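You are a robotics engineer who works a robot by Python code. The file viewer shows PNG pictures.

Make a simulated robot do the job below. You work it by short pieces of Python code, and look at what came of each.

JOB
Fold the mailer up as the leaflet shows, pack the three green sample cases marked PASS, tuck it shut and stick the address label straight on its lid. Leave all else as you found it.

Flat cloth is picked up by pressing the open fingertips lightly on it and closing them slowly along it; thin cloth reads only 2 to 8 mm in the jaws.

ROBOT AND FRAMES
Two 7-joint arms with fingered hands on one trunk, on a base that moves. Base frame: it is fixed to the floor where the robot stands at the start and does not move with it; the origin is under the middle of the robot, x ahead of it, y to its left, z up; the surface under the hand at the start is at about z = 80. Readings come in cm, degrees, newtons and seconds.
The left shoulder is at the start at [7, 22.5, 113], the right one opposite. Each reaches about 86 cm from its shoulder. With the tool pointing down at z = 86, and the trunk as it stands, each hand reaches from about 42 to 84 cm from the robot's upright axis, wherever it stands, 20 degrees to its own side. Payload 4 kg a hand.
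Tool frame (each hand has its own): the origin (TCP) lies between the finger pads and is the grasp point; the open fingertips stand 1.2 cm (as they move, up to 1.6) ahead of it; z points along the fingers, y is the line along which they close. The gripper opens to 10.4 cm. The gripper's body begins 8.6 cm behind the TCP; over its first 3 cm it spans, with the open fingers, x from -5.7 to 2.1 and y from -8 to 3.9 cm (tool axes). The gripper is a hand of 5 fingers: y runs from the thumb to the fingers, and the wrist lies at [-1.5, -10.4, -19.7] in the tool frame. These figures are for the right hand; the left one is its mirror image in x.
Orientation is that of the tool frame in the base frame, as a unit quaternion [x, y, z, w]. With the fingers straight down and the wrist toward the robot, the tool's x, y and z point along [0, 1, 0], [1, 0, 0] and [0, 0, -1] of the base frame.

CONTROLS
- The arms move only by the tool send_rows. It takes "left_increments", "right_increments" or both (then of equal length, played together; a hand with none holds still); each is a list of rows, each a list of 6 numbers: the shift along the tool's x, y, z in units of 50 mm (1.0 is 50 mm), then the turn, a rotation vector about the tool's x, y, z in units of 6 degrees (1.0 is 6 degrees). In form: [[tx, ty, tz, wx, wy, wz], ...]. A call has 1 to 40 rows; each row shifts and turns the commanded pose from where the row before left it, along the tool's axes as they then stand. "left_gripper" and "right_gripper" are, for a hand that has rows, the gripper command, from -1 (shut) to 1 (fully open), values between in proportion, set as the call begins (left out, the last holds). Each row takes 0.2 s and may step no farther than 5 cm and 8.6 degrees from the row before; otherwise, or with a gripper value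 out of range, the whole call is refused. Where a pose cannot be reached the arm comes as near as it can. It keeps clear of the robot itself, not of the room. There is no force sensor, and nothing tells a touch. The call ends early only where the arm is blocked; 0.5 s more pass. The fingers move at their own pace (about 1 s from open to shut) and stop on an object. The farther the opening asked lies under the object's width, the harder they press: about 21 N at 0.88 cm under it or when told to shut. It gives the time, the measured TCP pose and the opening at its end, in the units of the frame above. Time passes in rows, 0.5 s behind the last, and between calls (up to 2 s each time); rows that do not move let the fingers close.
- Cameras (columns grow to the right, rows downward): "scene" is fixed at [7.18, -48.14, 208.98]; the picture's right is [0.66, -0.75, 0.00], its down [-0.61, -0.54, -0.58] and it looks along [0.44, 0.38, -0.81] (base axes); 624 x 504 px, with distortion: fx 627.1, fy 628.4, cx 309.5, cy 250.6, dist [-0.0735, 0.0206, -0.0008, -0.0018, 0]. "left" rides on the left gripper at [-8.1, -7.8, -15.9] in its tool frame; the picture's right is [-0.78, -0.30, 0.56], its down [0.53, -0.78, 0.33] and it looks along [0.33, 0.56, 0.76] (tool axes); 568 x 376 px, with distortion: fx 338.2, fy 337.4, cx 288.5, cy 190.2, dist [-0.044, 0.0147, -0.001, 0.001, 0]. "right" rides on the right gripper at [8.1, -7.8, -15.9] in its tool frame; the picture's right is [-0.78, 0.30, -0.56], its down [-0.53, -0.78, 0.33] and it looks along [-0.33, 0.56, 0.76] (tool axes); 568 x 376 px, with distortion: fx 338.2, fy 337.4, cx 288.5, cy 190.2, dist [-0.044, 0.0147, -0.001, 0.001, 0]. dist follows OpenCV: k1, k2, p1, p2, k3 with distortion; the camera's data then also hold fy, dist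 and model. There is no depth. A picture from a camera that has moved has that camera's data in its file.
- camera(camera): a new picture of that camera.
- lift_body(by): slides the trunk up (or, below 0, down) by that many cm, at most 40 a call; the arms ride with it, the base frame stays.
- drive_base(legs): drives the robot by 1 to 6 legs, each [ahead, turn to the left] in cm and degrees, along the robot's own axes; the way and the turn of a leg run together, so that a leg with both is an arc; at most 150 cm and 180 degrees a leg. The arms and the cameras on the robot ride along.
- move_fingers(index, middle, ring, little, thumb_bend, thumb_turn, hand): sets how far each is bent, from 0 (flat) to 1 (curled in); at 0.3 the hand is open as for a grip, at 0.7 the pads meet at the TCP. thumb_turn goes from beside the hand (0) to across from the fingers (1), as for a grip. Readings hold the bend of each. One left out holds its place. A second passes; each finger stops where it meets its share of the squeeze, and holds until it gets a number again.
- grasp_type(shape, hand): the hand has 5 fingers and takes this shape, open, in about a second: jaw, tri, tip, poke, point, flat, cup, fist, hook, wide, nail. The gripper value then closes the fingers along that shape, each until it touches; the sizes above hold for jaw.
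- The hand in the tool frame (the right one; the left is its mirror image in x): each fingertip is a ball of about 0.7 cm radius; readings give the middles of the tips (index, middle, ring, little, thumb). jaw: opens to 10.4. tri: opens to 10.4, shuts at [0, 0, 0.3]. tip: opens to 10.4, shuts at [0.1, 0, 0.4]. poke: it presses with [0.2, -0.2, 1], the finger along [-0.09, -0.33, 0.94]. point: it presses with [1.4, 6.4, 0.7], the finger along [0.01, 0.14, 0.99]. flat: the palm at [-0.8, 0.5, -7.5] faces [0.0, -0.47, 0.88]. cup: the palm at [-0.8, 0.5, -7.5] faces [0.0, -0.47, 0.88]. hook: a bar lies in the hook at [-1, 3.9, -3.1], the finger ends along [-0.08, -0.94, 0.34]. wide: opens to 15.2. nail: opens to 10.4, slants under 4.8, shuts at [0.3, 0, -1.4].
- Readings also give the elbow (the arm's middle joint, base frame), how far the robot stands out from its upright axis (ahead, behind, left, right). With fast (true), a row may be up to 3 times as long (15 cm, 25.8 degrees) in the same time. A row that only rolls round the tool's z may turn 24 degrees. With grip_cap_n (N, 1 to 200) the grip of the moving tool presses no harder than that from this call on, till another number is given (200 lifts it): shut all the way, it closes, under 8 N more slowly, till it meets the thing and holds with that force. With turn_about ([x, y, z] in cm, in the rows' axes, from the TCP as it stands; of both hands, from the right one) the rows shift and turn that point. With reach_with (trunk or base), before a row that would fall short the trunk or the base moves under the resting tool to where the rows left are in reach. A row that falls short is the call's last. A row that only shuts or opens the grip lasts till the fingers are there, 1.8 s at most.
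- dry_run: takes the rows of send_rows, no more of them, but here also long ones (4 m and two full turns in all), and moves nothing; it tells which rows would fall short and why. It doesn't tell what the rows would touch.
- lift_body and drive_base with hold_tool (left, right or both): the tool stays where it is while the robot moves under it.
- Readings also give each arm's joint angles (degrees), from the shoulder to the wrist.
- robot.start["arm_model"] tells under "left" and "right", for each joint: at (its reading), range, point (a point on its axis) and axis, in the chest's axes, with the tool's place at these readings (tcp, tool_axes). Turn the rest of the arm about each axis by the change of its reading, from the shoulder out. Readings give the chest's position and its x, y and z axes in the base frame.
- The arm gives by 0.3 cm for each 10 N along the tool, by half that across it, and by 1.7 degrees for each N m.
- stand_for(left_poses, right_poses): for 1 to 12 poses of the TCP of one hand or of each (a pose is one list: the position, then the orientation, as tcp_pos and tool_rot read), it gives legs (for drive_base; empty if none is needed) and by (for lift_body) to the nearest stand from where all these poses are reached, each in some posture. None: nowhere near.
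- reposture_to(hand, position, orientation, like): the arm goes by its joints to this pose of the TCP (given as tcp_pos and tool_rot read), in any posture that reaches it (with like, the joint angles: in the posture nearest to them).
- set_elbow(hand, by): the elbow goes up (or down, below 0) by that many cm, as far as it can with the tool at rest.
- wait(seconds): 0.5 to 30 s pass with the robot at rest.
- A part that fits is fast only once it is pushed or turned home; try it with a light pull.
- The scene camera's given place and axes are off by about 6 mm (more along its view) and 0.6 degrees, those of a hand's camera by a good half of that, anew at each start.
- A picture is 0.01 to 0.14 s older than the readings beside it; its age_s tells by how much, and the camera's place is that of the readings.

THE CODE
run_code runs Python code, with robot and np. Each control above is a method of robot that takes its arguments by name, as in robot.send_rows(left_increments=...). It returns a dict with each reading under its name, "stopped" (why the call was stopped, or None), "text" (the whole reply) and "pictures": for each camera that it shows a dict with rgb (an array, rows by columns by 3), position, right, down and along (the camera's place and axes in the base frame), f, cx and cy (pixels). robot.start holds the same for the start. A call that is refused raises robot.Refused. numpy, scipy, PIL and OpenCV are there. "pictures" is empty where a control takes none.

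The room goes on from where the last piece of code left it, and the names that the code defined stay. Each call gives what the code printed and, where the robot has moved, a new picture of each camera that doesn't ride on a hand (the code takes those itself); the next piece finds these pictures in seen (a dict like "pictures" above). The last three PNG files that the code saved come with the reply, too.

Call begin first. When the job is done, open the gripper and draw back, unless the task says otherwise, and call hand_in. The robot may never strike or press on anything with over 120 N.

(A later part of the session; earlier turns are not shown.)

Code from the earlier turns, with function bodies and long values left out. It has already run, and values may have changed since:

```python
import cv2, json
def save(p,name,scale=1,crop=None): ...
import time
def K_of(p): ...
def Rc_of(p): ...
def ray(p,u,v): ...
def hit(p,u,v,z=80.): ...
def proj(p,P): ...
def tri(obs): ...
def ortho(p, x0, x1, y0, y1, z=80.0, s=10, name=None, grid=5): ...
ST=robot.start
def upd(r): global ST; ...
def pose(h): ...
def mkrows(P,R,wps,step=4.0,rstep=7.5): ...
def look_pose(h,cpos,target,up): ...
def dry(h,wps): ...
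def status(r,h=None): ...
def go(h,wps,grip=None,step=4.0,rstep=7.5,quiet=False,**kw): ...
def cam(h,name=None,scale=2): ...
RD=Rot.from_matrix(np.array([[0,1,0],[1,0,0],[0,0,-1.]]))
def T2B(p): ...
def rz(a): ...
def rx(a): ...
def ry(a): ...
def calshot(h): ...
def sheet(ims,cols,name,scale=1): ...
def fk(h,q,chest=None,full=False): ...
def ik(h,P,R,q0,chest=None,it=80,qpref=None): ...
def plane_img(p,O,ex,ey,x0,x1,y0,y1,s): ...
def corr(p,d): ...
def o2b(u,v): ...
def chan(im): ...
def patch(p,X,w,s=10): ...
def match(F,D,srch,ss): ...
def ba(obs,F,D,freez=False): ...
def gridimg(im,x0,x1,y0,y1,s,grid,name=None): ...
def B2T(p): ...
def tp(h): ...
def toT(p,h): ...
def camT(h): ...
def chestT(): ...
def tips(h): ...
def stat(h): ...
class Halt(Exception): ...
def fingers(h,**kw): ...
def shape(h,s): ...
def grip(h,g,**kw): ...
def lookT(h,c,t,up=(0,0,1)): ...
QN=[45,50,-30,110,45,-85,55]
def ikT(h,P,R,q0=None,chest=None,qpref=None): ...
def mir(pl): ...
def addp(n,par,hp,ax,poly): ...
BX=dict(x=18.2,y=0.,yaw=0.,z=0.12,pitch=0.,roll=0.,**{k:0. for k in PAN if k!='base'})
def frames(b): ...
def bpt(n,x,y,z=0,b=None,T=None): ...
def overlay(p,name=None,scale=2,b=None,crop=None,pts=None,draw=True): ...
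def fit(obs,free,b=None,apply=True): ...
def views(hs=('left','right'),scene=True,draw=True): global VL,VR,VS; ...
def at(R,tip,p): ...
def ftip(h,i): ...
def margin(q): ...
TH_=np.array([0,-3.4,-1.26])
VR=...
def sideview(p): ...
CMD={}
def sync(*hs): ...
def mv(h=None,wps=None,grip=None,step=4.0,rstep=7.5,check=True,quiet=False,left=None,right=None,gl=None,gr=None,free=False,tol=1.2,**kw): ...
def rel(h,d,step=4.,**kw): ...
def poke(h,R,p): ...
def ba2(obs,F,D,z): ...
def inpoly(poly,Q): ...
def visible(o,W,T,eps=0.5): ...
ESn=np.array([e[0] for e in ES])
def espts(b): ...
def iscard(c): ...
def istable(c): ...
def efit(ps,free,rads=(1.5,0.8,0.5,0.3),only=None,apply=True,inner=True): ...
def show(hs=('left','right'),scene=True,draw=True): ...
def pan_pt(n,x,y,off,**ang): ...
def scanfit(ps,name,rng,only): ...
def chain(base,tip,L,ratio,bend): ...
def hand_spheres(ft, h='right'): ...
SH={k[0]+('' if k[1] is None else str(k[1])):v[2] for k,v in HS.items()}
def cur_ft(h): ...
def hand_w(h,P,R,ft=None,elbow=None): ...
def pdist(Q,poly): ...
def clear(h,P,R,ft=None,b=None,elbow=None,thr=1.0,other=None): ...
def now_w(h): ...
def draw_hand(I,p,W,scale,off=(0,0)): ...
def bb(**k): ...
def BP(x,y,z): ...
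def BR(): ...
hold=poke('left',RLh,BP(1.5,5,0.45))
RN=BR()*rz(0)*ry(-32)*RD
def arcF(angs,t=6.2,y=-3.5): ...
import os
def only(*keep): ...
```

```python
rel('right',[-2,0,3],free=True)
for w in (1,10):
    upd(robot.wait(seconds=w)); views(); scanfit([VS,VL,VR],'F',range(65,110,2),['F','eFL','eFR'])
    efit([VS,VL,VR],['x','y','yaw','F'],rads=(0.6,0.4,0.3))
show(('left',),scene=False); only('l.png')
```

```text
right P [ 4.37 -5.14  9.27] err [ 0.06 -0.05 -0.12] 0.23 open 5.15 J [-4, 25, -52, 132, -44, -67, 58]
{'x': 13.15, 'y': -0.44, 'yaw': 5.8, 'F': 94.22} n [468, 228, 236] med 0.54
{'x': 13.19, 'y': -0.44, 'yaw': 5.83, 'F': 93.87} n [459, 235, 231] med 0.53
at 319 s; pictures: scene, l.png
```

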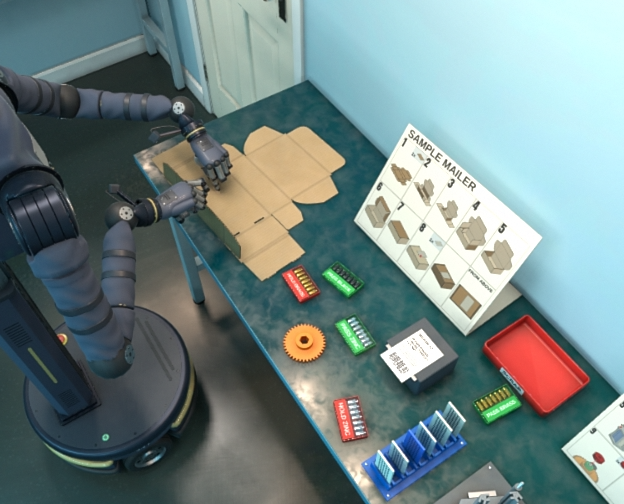

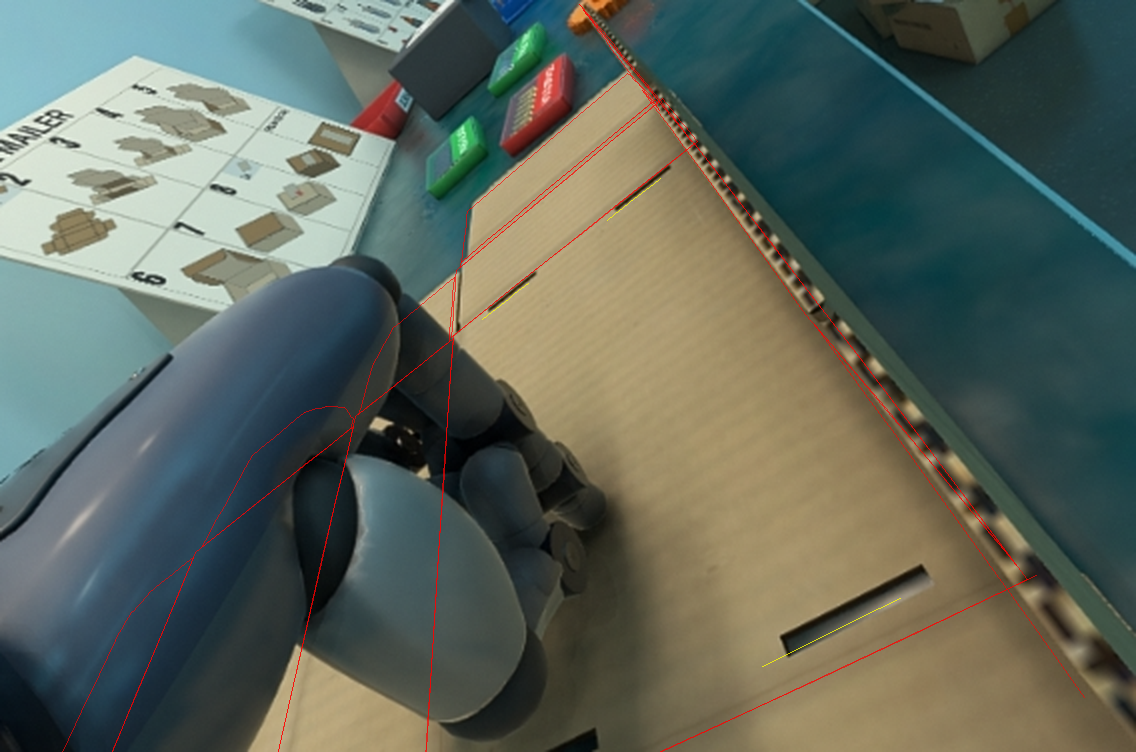

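```python
efit([VS,VL,VR],['x','y','yaw'],only=['oR','iR','lid','tuck','fL','fR','eBR','eBL','oL','iL'],rads=(0.6,0.3)); efit([VS,VL,VR],['F'],rads=(0.6,0.3))
def HR(yaw,pitch,roll=0): return rz(yaw)*rx(roll)*ry(-pitch)*RD
def minclear(h,P,R,ft,bs,skip=(),other=None):
    m=9.
    for b in bs:
        c=clear(h,P,R,ft,b,thr=m,other=other)
        v=[x for k,x in c.items() if not any(s in k for s in skip)]
        if v: m=min(m,min(v))
    return m
b0=bb(x=11,y=17.5,yaw=0,F=86)
bs=[dict(b0,B=110,lid=22,fL=20)]
t0=time.time(); res=[]
for x in (-2,0,2):
  for y in (-3,2):
    for yaw in (20,40,60,80):
      for pitch in (15,28):
        for roll in (0,-15,-30):
            R=HR(yaw,pitch,roll); P=poke('right',R,[11+x,17.5+y,0.9])[0]
            res.append((minclear('right',P,R,'poke',bs,('idxT/base','idxT/table','/table','/base')),x,y,yaw,pitch,roll))
res.sort(reverse=True); print(res[:14],time.time()-t0)
PT={'right':np.array([1.38,6.3,0.03]),'left':np.array([-1.38,6.3,0.03])}
for cx,cz in ((-36,43),(-33,38),(-33,33)):
    ch=(np.array([cx,15,cz]),np.eye(3))
    for yaw,pitch in ((-75,55),(-60,55),(-60,45)):
        R=HR(yaw,pitch); q=QN; o=[]
        for B in (0,50,90,110):
            P=at(R,PT['left'],bpt('fL',24,14.3,-1.5,b=dict(b0,B=B,lid=20*(B>0))));q,e1,e2=ik('left',P,R,q,ch,it=50); o.append((round(margin(q)),round(e1,1)))
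        print(cx,cz,yaw,pitch,o)
```

```text
{'x': 12.98, 'y': -0.47, 'yaw': 5.78} n [328, 85, 149] med 0.57
{'F': 95.62} n [484, 216, 230] med 0.5
[(0.38, 0, -3, 80, 28, -30), (0.26, -2, -3, 80, 28, -15), (0.19, -2, -3, 60, 28, 0), (0.12, 0, -3, 80, 15, -30), (0.07, 0, 2, 80, 15, -30), (0.05, 0, 2, 20, 15, -15), (0.05, 0, -3, 20, 15, -15), (0.03, 0, 2, 80, 28, -30), (0.01, 0, -3, 40, 28, 0), (-0.01, 2, 2, 20, 28, -15), (-0.04, 0, 2, 40, 28, 0), (-0.04, -2, 2, 60, 28, 0), (-0.13, 0, 2, 60, 28, -15), (-0.13, 0, -3, 60, 28, -15)] 0.8571102619171143
-36 43 -75 55 [(4, np.float64(10.1)), (9, np.float64(0.3)), (29, np.float64(0.0)), (30, np.float64(0.0))]
-36 43 -60 55 [(20, np.float64(5.5)), (52, np.float64(0.0)), (56, np.float64(0.0)), (49, np.float64(0.0))]
-36 43 -60 45 [(16, np.float64(5.9)), (45, np.float64(0.0)), (47, np.float64(0.0)), (42, np.float64(0.0))]
-33 38 -75 55 [(16, np.float64(7.7)), (26, np.float64(0.0)), (32, np.float64(0.0)), (33, np.float64(0.0))]
-33 38 -60 55 [(1, np.float64(3.0)), (1, np.float64(41.3)), (1, np.float64(44.3)), (1, np.float64(63.2))]
-33 38 -60 45 [(16, np.float64(1.3)), (46, np.float64(0.0)), (38, np.float64(0.0)), (30, np.float64(0.0))]
-33 33 -75 55 [(1, np.float64(5.4)), (1, np.float64(83.0)), (1, np.float64(75.9)), (1, np.float64(75.6))]
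-33 33 -60 55 [(16, np.float64(0.9)), (64, np.float64(0.0)), (37, np.float64(0.0)), (30, np.float64(0.0))]
-33 33 -60 45 [(29, np.float64(0.0)), (46, np.float64(0.0)), (33, np.float64(0.0)), (25, np.float64(0.0))]
at 319 s; pictures: none, as the robot has not moved
```

```python
b0=bb(x=9.5,y=18.5,yaw=0,F=84)
bs=[dict(b0,B=107,lid=13,fL=20)]
res=[]
for x in (-2,-1,0,1):
  for y in (-3,1):
    for yaw in (50,65,80,90):
      for pitch in (15,28):
        for roll in (0,-10,-20):
            R=HR(yaw,pitch,roll); P=poke('right',R,[b0['x']+x,b0['y']+y,0.9])[0]
            res.append((minclear('right',P,R,'poke',bs,('/table','/base')),x,y,yaw,pitch,roll))
res.sort(reverse=True); print(res[:12])
FPT=np.array(SH['point']); FPT[4]=SH['poke'][4]
def bstate(B,b0): 
    s=min(1,B/25); return dict(b0,B=B,lid=12*s,fL=15*s)
for cx,cz in ((-33,38),):
    ch=(np.array([cx,15,cz]),np.eye(3))
    for yaw,pitch in ((-75,50),(-60,45),(-70,40),(-60,55)):
        R=HR(yaw,pitch); q=QN; print(yaw,pitch)
        for B in (0,30,60,90,107):
            b=bstate(B,b0)
            P=at(R,PT['left'],bpt('fL',19.8,13.8,-1.3,b=b));q,e1,e2=ik('left',P,R,q,ch,it=50,qpref=QN); print('  ',B,round(margin(q)),round(e1,1),clear('left',P,R,FPT,b,thr=1.2))
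```

```text
[(1.36, -2, -3, 90, 28, -20), (1.3, -2, 1, 80, 28, -10), (1.3, -2, -3, 80, 28, -10), (1.27, -1, 1, 80, 15, -20), (1.27, -1, -3, 80, 15, -20), (1.12, -1, -3, 90, 28, -20), (1.11, -1, -3, 80, 28, -20), (1.01, -1, 1, 80, 28, -20), (0.88, -2, -3, 65, 28, 0), (0.85, -2, -3, 90, 15, -20), (0.83, 0, 1, 80, 28, -20), (0.83, 0, 1, 65, 15, -20)]
-75 50
   0 16 3.1 {'idx/fL': -0.66, 'idxT/fL': -0.32}
   30 21 0.0 {'idx/fL': -0.18, 'idxT/fL': 0.08}
   60 21 0.0 {'idx/fL': 0.2, 'idxT/fL': 0.35}
   90 20 0.0 {'idxT/fL': 0.5, 'idx/fL': 0.73}
   107 19 0.0 {'idxT/fL': 0.5, 'idx/fL': 0.97}
-60 45
   0 38 0.0 {'idx/fL': -0.71, 'idxT/fL': -0.43, 'cam/iL': 0.5}
   30 39 0.0 {'idx/fL': -0.7, 'idxT/fL': -0.23}
   60 38 0.0 {'idx/fL': -0.7, 'idxT/fL': 0.01}
   90 36 0.0 {'idx/fL': 0.14, 'idxT/fL': 0.46}
   107 34 0.0 {'idxT/fL': 0.5, 'idx/fL': 0.74}
-70 40
   0 21 0.0 {'idx/fL': -0.82, 'idxT/fL': -0.53}
   30 30 0.0 {'idx/fL': -0.76, 'idxT/fL': -0.16}
   60 30 0.0 {'idx/fL': -0.26, 'idxT/fL': 0.19}
   90 28 0.0 {'idxT/fL': 0.5, 'idx/fL': 0.67}
   107 27 0.0 {'idxT/fL': 0.5, 'idx/fL': 0.98}
-60 55
   0 13 0.0 {'idx/fL': -0.4, 'idxT/fL': -0.2}
   30 57 0.0 {'idx/fL': -0.4, 'idxT/fL': -0.08}
   60 64 0.0 {'idx/fL': -0.44, 'idxT/fL': 0.04}
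   90 49 0.0 {'idx/fL': 0.03, 'idxT/fL': 0.38}
   107 44 0.0 {'idxT/fL': 0.5, 'idx/fL': 0.53}
at 319 s; pictures: none, as the robot has not moved
```

```python
RJ=BR()*HR(0,15)
mv('right',[(BP(-7,-5,13),RJ)],free=True)
shape('right','jaw'); grip('right',0.0); upd(robot.wait(seconds=1)); print(ST['right_fingertips'],ST['right_opening'])
FJ=ftip('right',1); FJ[0]=0
def arcFi(angs,t=5.8,y=-5): return [(at(RJ,FJ,pan_pt('F',-7.4-t,y,0.8,F=a)),RJ) for a in angs]
for a in (105,90,68): print(a,clear('right',*arcFi([a])[0],b=bb(F=min(a,96)),other=now_w('left')))
w=arcFi([108])[0]
mv('right',[(w[0]+[0,0,4],RJ),w],free=True)
mv('right',arcFi(range(100,67,-4))); upd(robot.wait(seconds=2))
mv('right',arcFi(range(76,109,8))); upd(robot.wait(seconds=1))
views(); scanfit([VS,VL,VR],'F',range(65,110,2),['F','eFL','eFR']);efit([VS,VL,VR],['F'],rads=(0.6,0.3))
show(('left',),scene=False); only('l.png')
```

```text
right P [ 6.61 -6.28 13.  ] err [ 0.09 -0.13  0.  ] 0.4 open 5.15 J [10, 19, -43, 136, -13, -89, 40]
[[0.59, 3.34, 0.34], [-1.11, 3.33, 0.31], [-2.66, 3.42, -0.02], [-4.3, 3.49, -1.18], [0.01, -3.42, 0.27]] 5.16
105 {'litT/F': 0.11, 'lit/F': 0.24, 'rngT/F': 0.86, 'midT/F': 0.9, 'idxT/F': 0.92}
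90 {'litT/F': -0.3, 'midT/F': 0.0, 'rngT/F': 0.0, 'idxT/F': 0.02, 'idx/F': 0.38, 'lit/F': 0.48, 'rng/F': 0.65, 'mid/F': 0.91}
68 {'midT/F': -0.0, 'idxT/F': 0.01, 'rngT/F': 0.13, 'litT/F': 0.34, 'idx/F': 0.91, 'lit/F': 0.92}
right P [ 5.21 -6.22  4.66] err [-0.17  0.04 -0.15] 0.28 open 5.15 J [1, 24, -46, 128, -20, -74, 48]
right P [ 1.58 -6.69  5.27] err [ 0.17 -0.03  0.06] 0.25 open 5.21 J [-5, 26, -47, 133, -24, -75, 48]
right P [ 5.45 -6.27  4.87] err [ 0.07 -0.01  0.06] 0.33 open 5.2 J [1, 24, -46, 128, -20, -74, 47]
{'F': 81.09} n [522, 160, 195] med 0.5
at 332 s; pictures: scene, l.png
```

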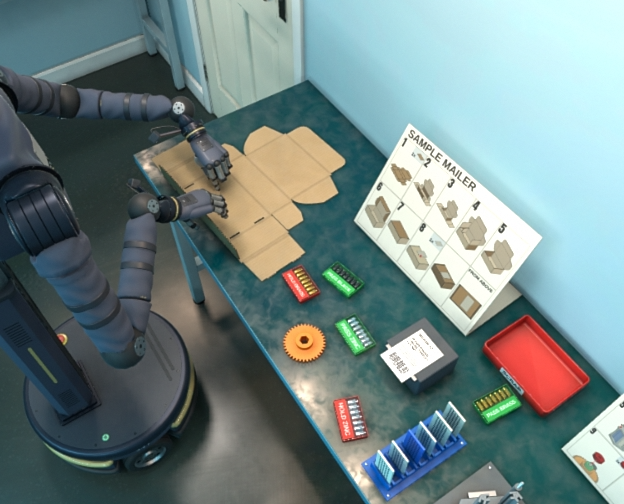

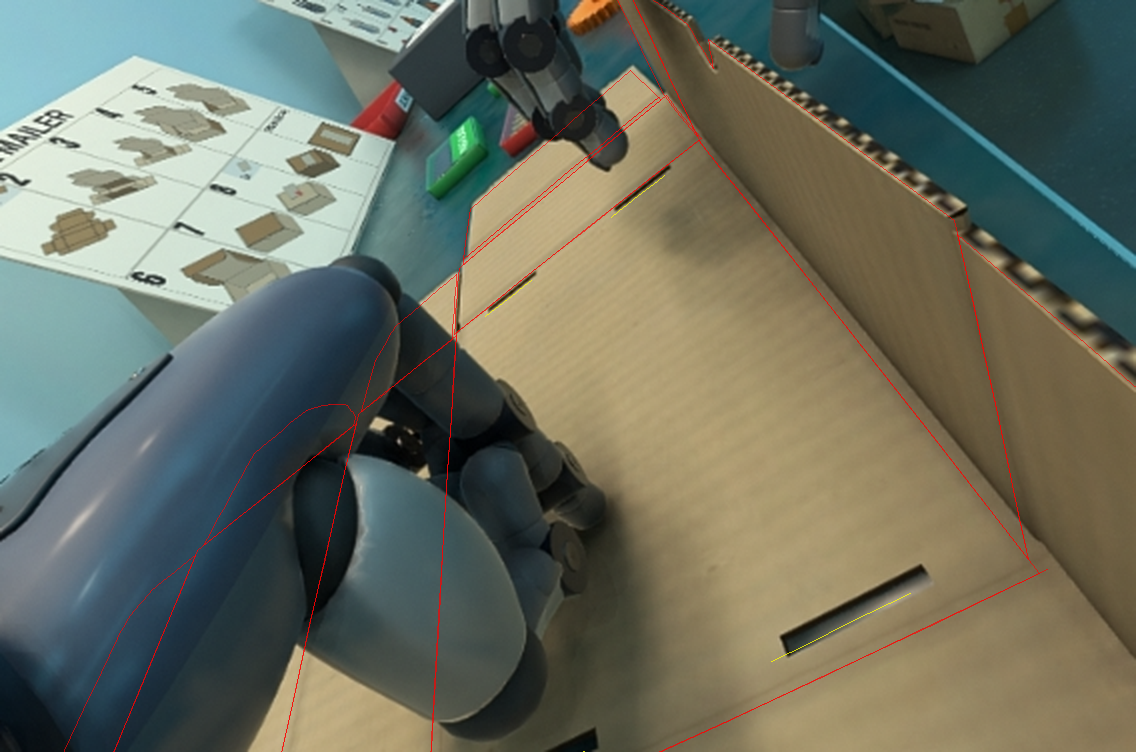

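```python
rel('left',[0,0,3],quiet=True); mv('left',[([18,32,18],HR(-45,10))],free=True)
RG=BR()*HR(0,8); PG=pan_pt('F',-7.4-5.0,-3.5,0)
mv('right',[(PG,RG)],free=True)
r=grip('right',-1,grip_cap_n=8); upd(robot.wait(seconds=0.7)); print(ST['right_opening'],ST['right_fingertips'])
def carry(h,b_from,b_to,dz=0):
    R1=rz(b_to['yaw']-b_from['yaw']); P,R=CMD[h]
    return (R1.apply(P-[b_from['x'],b_from['y'],0])+[b_to['x'],b_to['y'],dz],R1*R)
mv('right',[carry('right',BX,bb(x=11,y=9,yaw=0))],step=1.2,rstep=2)
BX.update(x=11,y=9,yaw=0); views(); efit([VS,VL,VR],['x','y','yaw','F'],rads=(2,1,0.6,0.3)); show(('left',)); only('l.png','s.png')
```

```text
left P [18.26 31.94 17.86] err [ 0.26 -0.06 -0.14] 0.19 open 0.0 J [37, 66, -36, 101, 91, -53, -26]
right P [ 5.35 -4.94  5.  ] err [ 0.16 -0.17 -0.04] 0.25 open 5.19 J [5, 19, -45, 127, -13, -84, 43]
0.0 [[0.59, 0.29, 0.43], [-1.11, 0.38, 0.25], [-2.84, 0.4, 0.05], [-4.3, 0.37, -1.18], [0.05, -1.06, 0.3]]
right P [2.88 5.47 4.98] err [-0.    0.05 -0.04] 0.17 open 0.0 J [6, 1, -57, 116, -31, -91, 50]
{'x': 11.36, 'y': 8.01, 'yaw': -6.6, 'F': 82.71} n [403, 132, 179] med 0.6
at 342 s; pictures: scene, s.png, l.png
```

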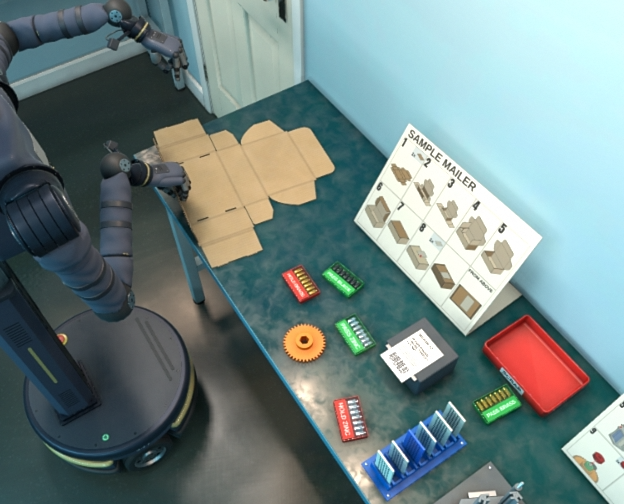

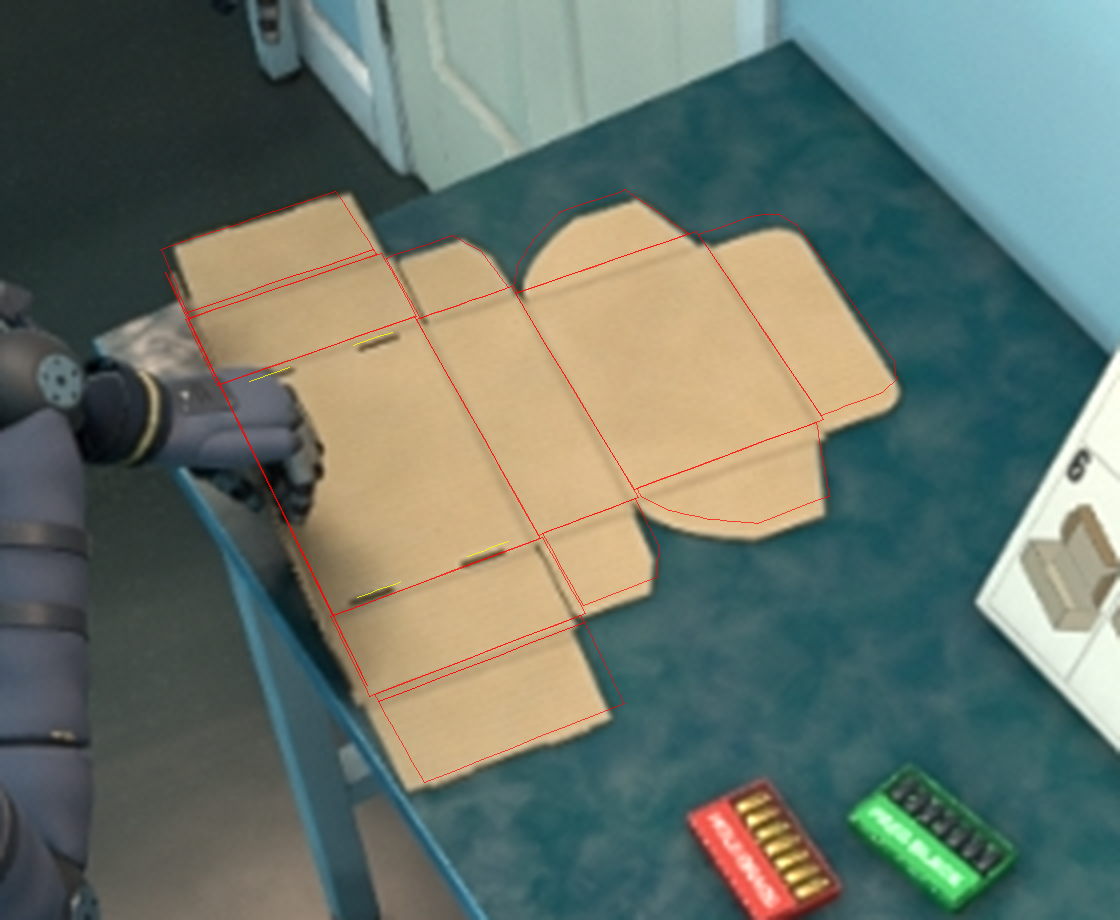

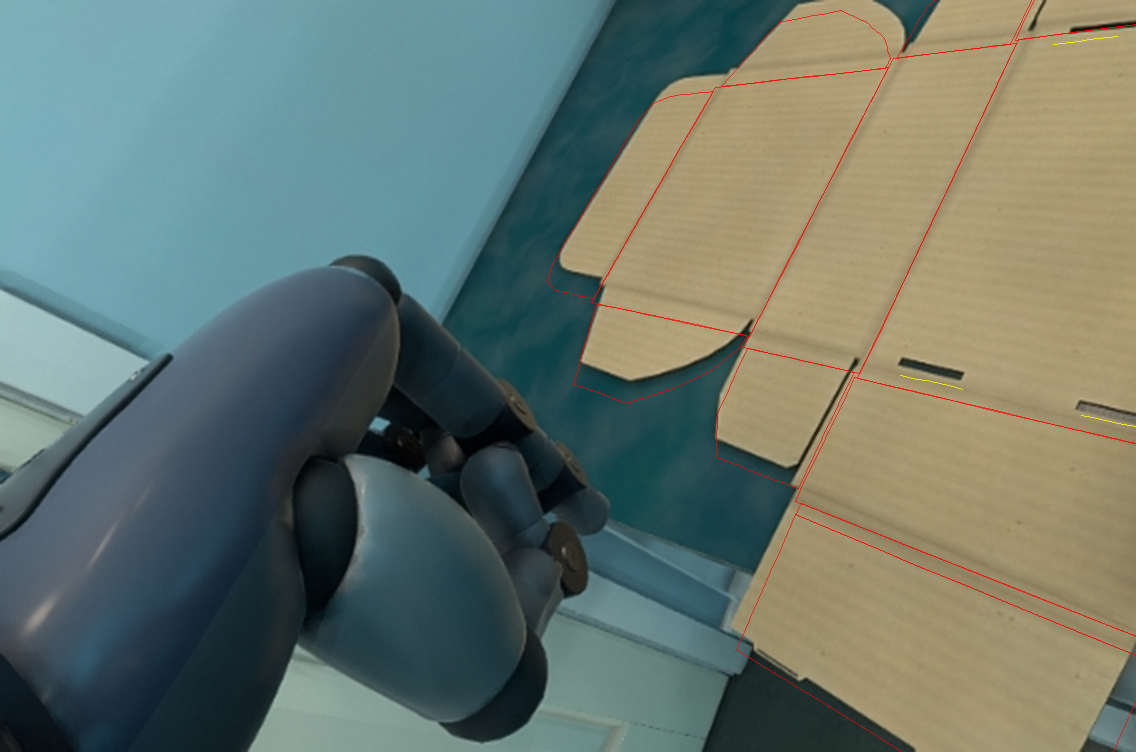

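```python
grip('right',0.0,grip_cap_n=200); rel('right',[0,0,12],free=True)
mv(left=[([16,26,20],HR(-15,5))],right=[([14,-10,20],HR(10,5))],free=True)
c=chestT(); print(c[0])
r=upd(robot.drive_base(legs=[[0,78],[15,0],[0,-78]])); print(r['stopped'],chestT()); sync()
views(); efit([VS,VL,VR],['x','y','yaw'],rads=(2.5,1.5,1,0.6,0.3)); efit([VS,VL,VR],['F'],rads=(1,0.6,0.3)); show(('right',)); only('r.png','s.png')
```

```text
right P [ 2.79  5.41 17.09] err [-0.09 -0.02  0.07] 0.23 open 5.11 J [22, -4, -59, 126, -24, -116, 46]
left P [15.98 26.17 20.03] err [-0.02  0.17  0.03] 0.32 open 0.0 J [42, 61, -40, 122, 51, -70, 35]
right P [14.04 -9.78 20.12] err [0.04 0.22 0.12] 0.08 open 5.11 J [31, 18, -29, 126, 17, -103, 29]
[-36.20020761   1.37531095  43.12      ]
None (array([-32.93740021,  16.03423956,  43.13      ]), array([[ 9.99951332e-01,  3.43992426e-03,  2.46052129e-04],
       [-3.43992426e-03,  9.99951332e-01, -1.39493190e-04],
       [-2.00000000e-04,  2.00000000e-04,  1.00000000e+00]]))
{'x': 11.19, 'y': 7.51, 'yaw': -8.44} n [524, 105, 210] med 0.6
{'F': 80.77} n [523, 103, 204] med 0.55
at 354 s; pictures: scene, s.png, r.png
```

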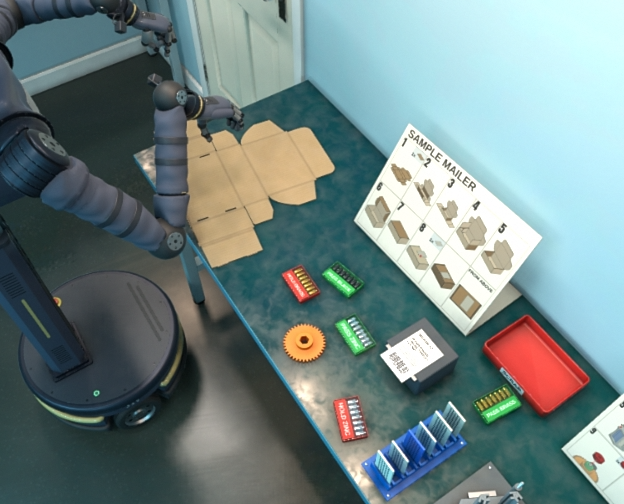

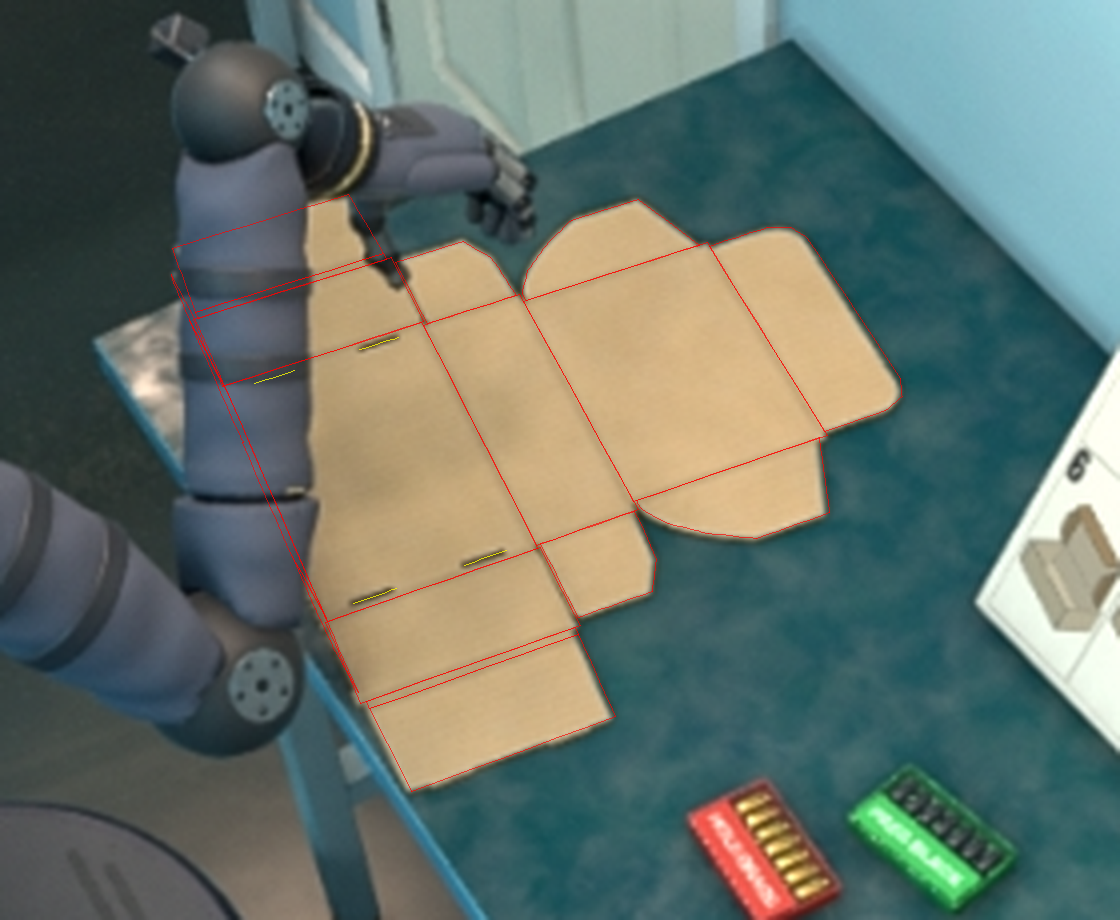

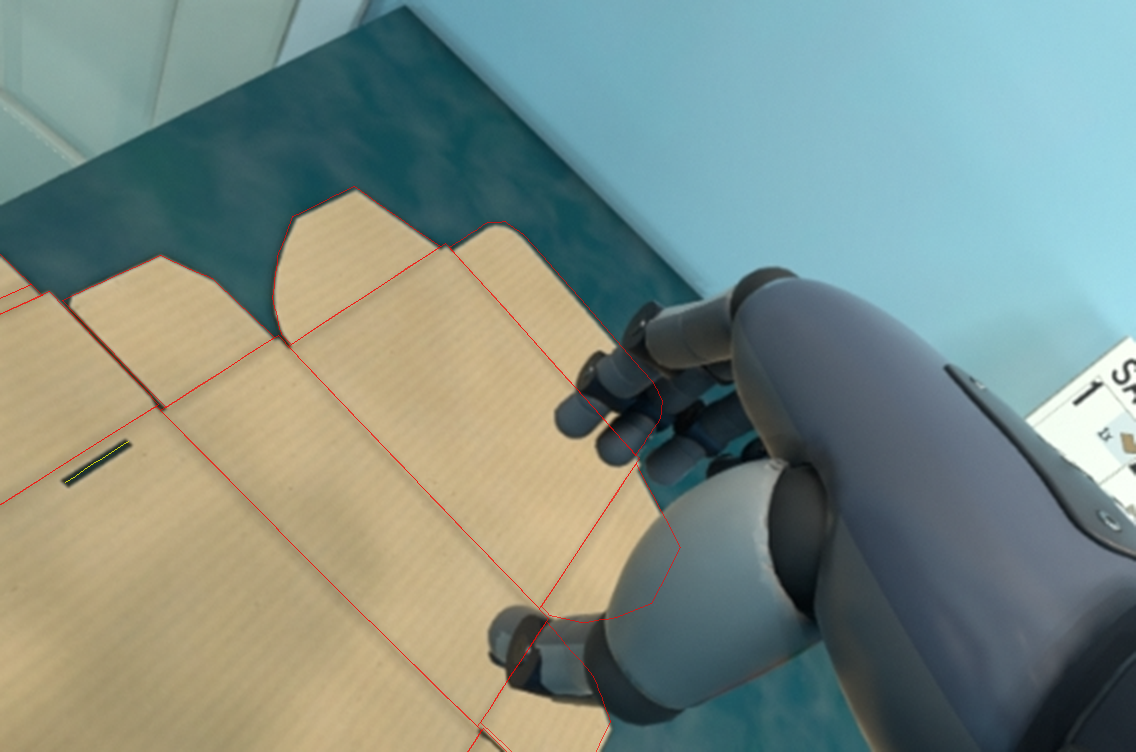

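```python
mv('left',[([14,46,18],HR(-25,10))],free=True)
RG=BR()*HR(0,9); PG=pan_pt('F',-7.4-5.0,-3.5,0)
mv('right',[(PG+[0,0,7],RG),(PG,RG,2)],free=True)
r=grip('right',-1,grip_cap_n=20); upd(robot.wait(seconds=0.7)); print(ST['right_opening'],ST['right_fingertips'])
tgt=bb(x=10.5,y=17,yaw=3)
mv('right',[carry('right',BX,tgt)],step=1.0,rstep=1.5)
BX.update(tgt); BX['yaw']=0; views(); efit([VS,VL,VR],['x','y','yaw'],rads=(3,2,1.5,1,0.6,0.3)); show(('left',)); only('l.png','s.png')
```

```text
left P [14.13 45.97 18.03] err [ 0.13 -0.03  0.03] 0.37 open 0.0 J [24, 85, -37, 126, 61, -37, 24]
right hand would fall short: row 5 (row 5: joint 4 at its end (1 is at the shoulder); short by 0.9 cm and 1.0 degrees; another posture of the arm reaches the last pose; with reach_with the robot looks for a place from which the rows are in reach)
right fingertips at the last pose, as now bent (base frame): [[68.4, 49.5, 85.2], [67.7, 48.0, 85.2], [67.0, 46.4, 85.6], [66.4, 45.0, 86.8], [62.1, 51.6, 84.3]]
Traceback (most recent call last):
  File "code50", line 4, in <module>
    mv('right',[(PG+[0,0,7],RG),(PG,RG,2)],free=True)
    ~~^^^^^^^^^^^^^^^^^^^^^^^^^^^^^^^^^^^^^^^^^^^^^^^
  File "code27", line 23, in mv
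    raise Halt('dry run')
Halt: dry run
at 355 s; pictures: scene
```

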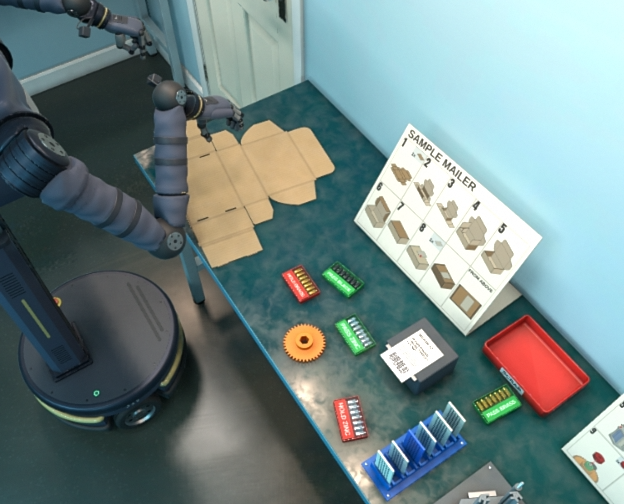

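```python
def lift(by,**kw):
    r=upd(robot.lift_body(by=by,**kw)); 
    if r['stopped']: print(r['stopped'])
    sync(); print('chest',chestT()[0].round(1))
lift(8)
mv('right',[(PG+[0,0,7],RG),(PG,RG,2)],free=True)
r=grip('right',-1,grip_cap_n=20); upd(robot.wait(seconds=0.7)); print(ST['right_opening'],ST['right_fingertips'])
tgt=bb(x=10.5,y=17,yaw=3)
mv('right',[carry('right',BX,tgt)],step=1.0,rstep=1.5)
BX.update(tgt); BX['yaw']=0; views(); efit([VS,VL,VR],['x','y','yaw'],rads=(3,2,1.5,1,0.6,0.3)); show(('left',)); only('l.png','s.png')
```

```text
chest [-32.9  16.   51.1]
right P [2.84 5.16 5.22] err [ 0.27 -0.09  0.18] 0.48 open 5.11 J [-8, 25, -49, 123, -31, -76, 65]
0.0 [[0.42, 0.44, 0.37], [-1.02, 0.33, 0.18], [-2.83, 0.31, 0.14], [-4.2, 0.29, -1.2], [0.03, -0.81, 0.24]]
right P [ 2.47 12.94  5.33] err [-0.14 -0.12  0.22] 0.52 open 0.0 J [-4, 18, -56, 118, -31, -74, 58]
{'x': 11.73, 'y': 14.97, 'yaw': -5.79} n [248, 73, 108] med 0.52
at 365 s; pictures: scene, s.png, l.png
```

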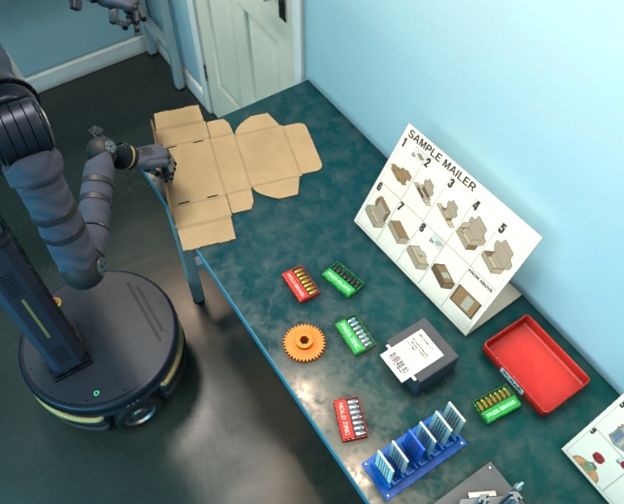

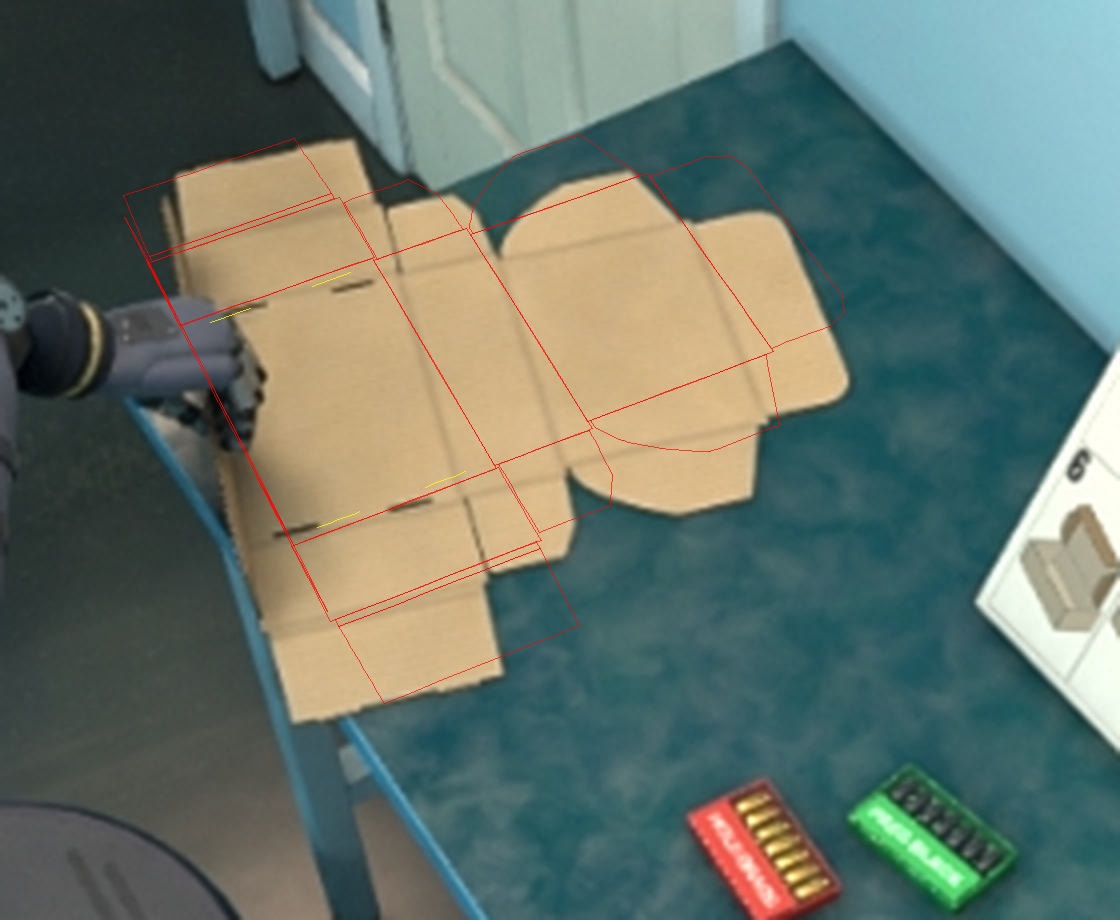

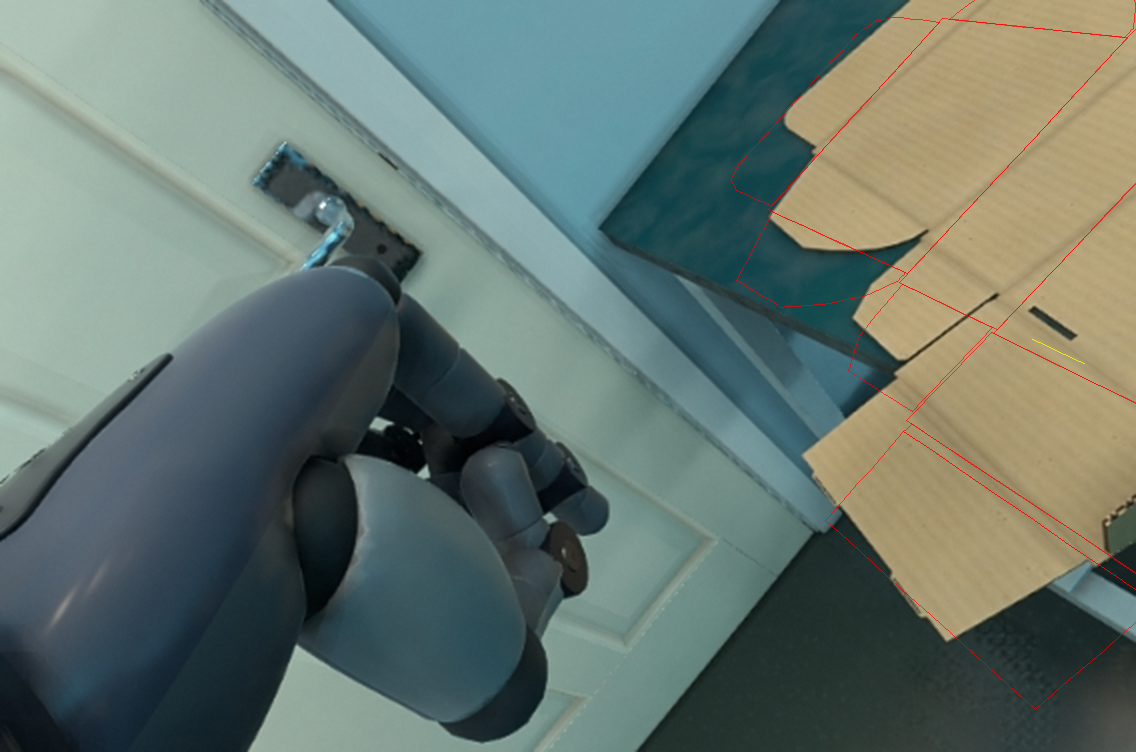

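```python
grip('right',0.0,grip_cap_n=200); rel('right',[0,0,9],free=True)
def gfit(ps,rx_=3,ry_=3,ra=15,only_=None):
    # coarse search of x,y,yaw on the card/table contrast across the model's edges
    W,Dd,T=espts(bb(x=0,y=0,yaw=0)); k=np.isin(ESn,only_) if only_ else np.ones(len(W),bool); W=W[k];Dd=Dd[k]
    ims=[(p,cv2.GaussianBlur(np.hypot(*np.gradient(cv2.GaussianBlur(iscard(p['rgb'].astype(float)).astype(np.float32),(0,0),1))),(0,0),0.35*p['f']/np.linalg.norm(p['position']-[BX['x'],BX['y'],0])+0.5)) for p in ps]
    best=(-1,)
    for a in np.arange(-ra,ra+.1,1.5)+BX['yaw']:
        Wa=rz(a).apply(W)
        for x in np.arange(-rx_,rx_+.1,0.6)+BX['x']:
            for y in np.arange(-ry_,ry_+.1,0.6)+BX['y']:
                s=0
                for p,g in ims:
                    uv=proj(p,Wa+[x,y,0]).round().astype(int); ok=(uv[:,0]>=0)&(uv[:,1]>=0)&(uv[:,0]<g.shape[1])&(uv[:,1]<g.shape[0]); s+=g[uv[ok,1],uv[ok,0]].sum()/g.max()
                if s>best[0]: best=(s,x,y,a)
    BX.update(x=float(best[1]),y=float(best[2]),yaw=float(best[3])); print('coarse',np.round(best,1))
BX.update(x=10.5,y=15,yaw=-15); views(); gfit([VS]); efit([VS,VL,VR],['x','y','yaw'],rads=(1,0.6,0.3)); efit([VS,VL,VR],['F'],rads=(1,0.6,0.3)); show(('right',)); only('r.png','s.png')
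```

```text
right P [ 2.59 12.97 14.19] err [-0.01 -0.09  0.08] 0.18 open 5.11 J [0, 16, -56, 132, -27, -90, 48]
coarse [187.1  10.5  14.4 -16.5]
{'x': 10.88, 'y': 14.37, 'yaw': -16.65} n [620, 214, 269] med 0.75
{'F': 86.23} n [618, 217, 306] med 0.65
at 368 s; pictures: scene, s.png, r.png
```

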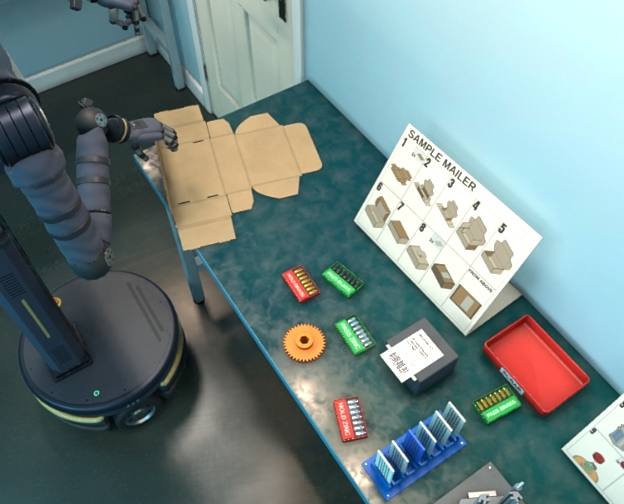

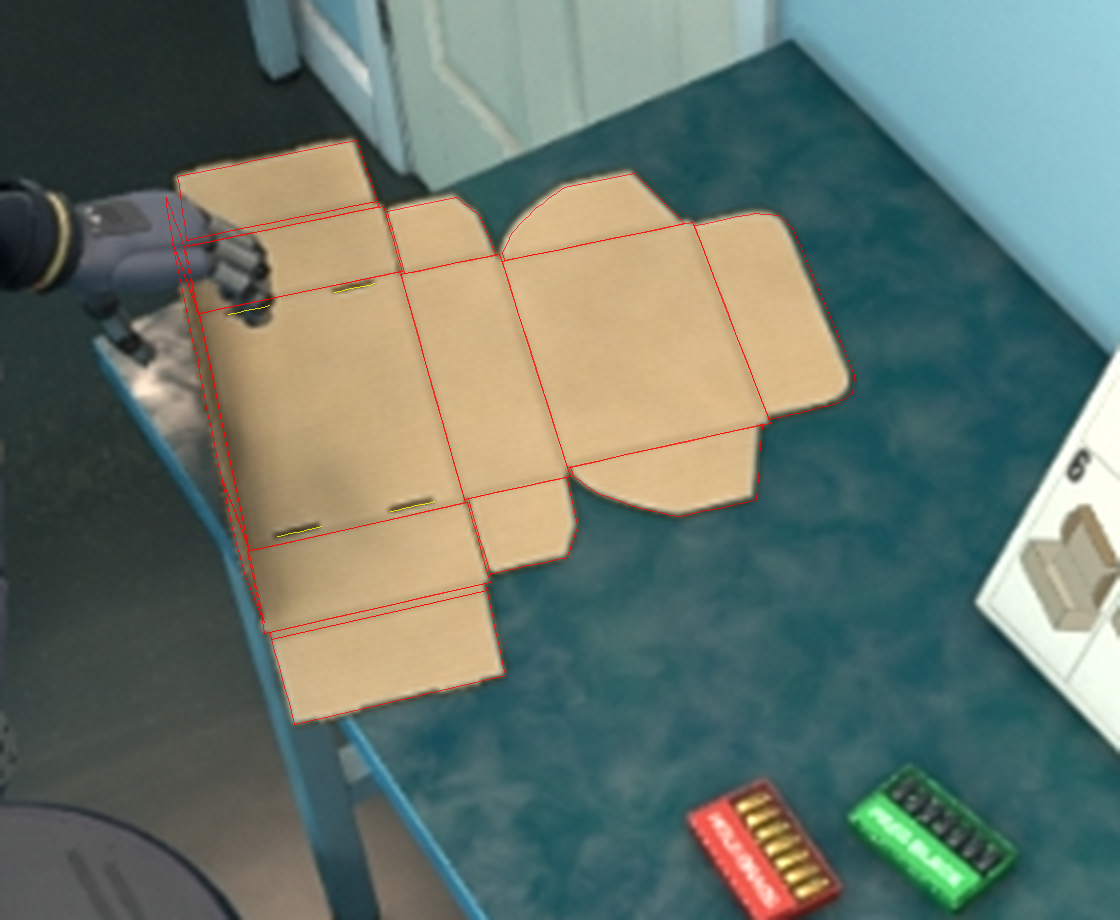

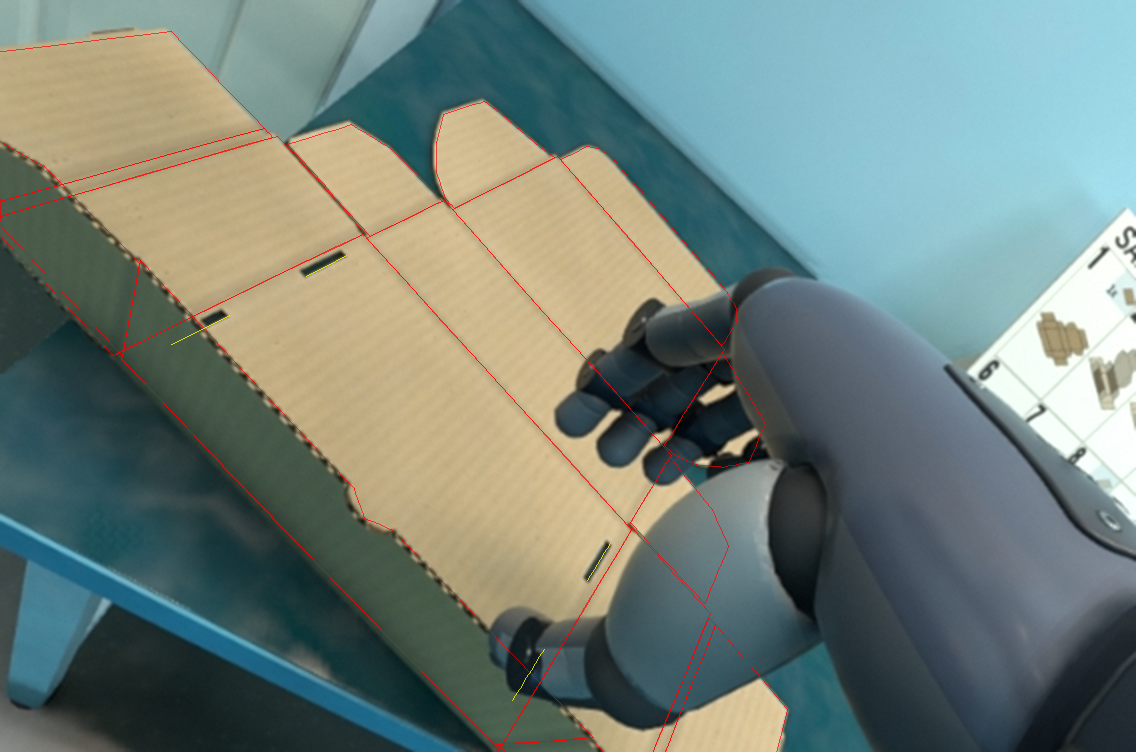

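```python
mv('right',[([20,-8,20],HR(40,5))],free=True); shape('right','poke')
lift(-12,hold_tool='both')
RP=HR(55,0); A=BP(22.8,-18.6,0); print(A)
mv('right',[poke('right',RP,A+[0,0,6]),poke('right',RP,A+[0,0,2])],free=True)
mv('right',[poke('right',RP,A+[0,0,0.85])],step=0.4)
rel('right',[2.4,6,0],step=0.6)
BX.update(yaw=-9,y=16); views(); gfit([VS],2,2,8); efit([VS,VL,VR],['x','y','yaw'],rads=(1,0.6,0.3)); show(('right',)); only('r.png','s.png')
```

```text
right P [20.13 -7.88 20.12] err [0.13 0.12 0.12] 0.15 open 5.11 J [28, 52, -30, 108, 64, -60, -8]
chest [-32.9  16.1  39.1]
[27.40063017 -9.98265198  0.        ]
right P [ 27.26 -10.27   1.93] err [-0.25 -0.09 -0.34] 0.36 open 0.0 J [41, 39, -36, 75, 76, -67, -44]
right P [ 27.48 -10.18   1.22] err [-0.03  0.    0.1 ] 0.26 open 0.0 J [41, 38, -36, 73, 75, -66, -45]
right P [30.01 -4.29  1.27] err [ 0.1  -0.11  0.15] 0.26 open 0.0 J [45, 31, -39, 69, 70, -66, -40]
coarse [232.1  10.1  17.   -9.5]
{'x': 10.46, 'y': 17.18, 'yaw': -10.02} n [529, 269, 58] med 0.64
at 379 s; pictures: scene, s.png, r.png
```

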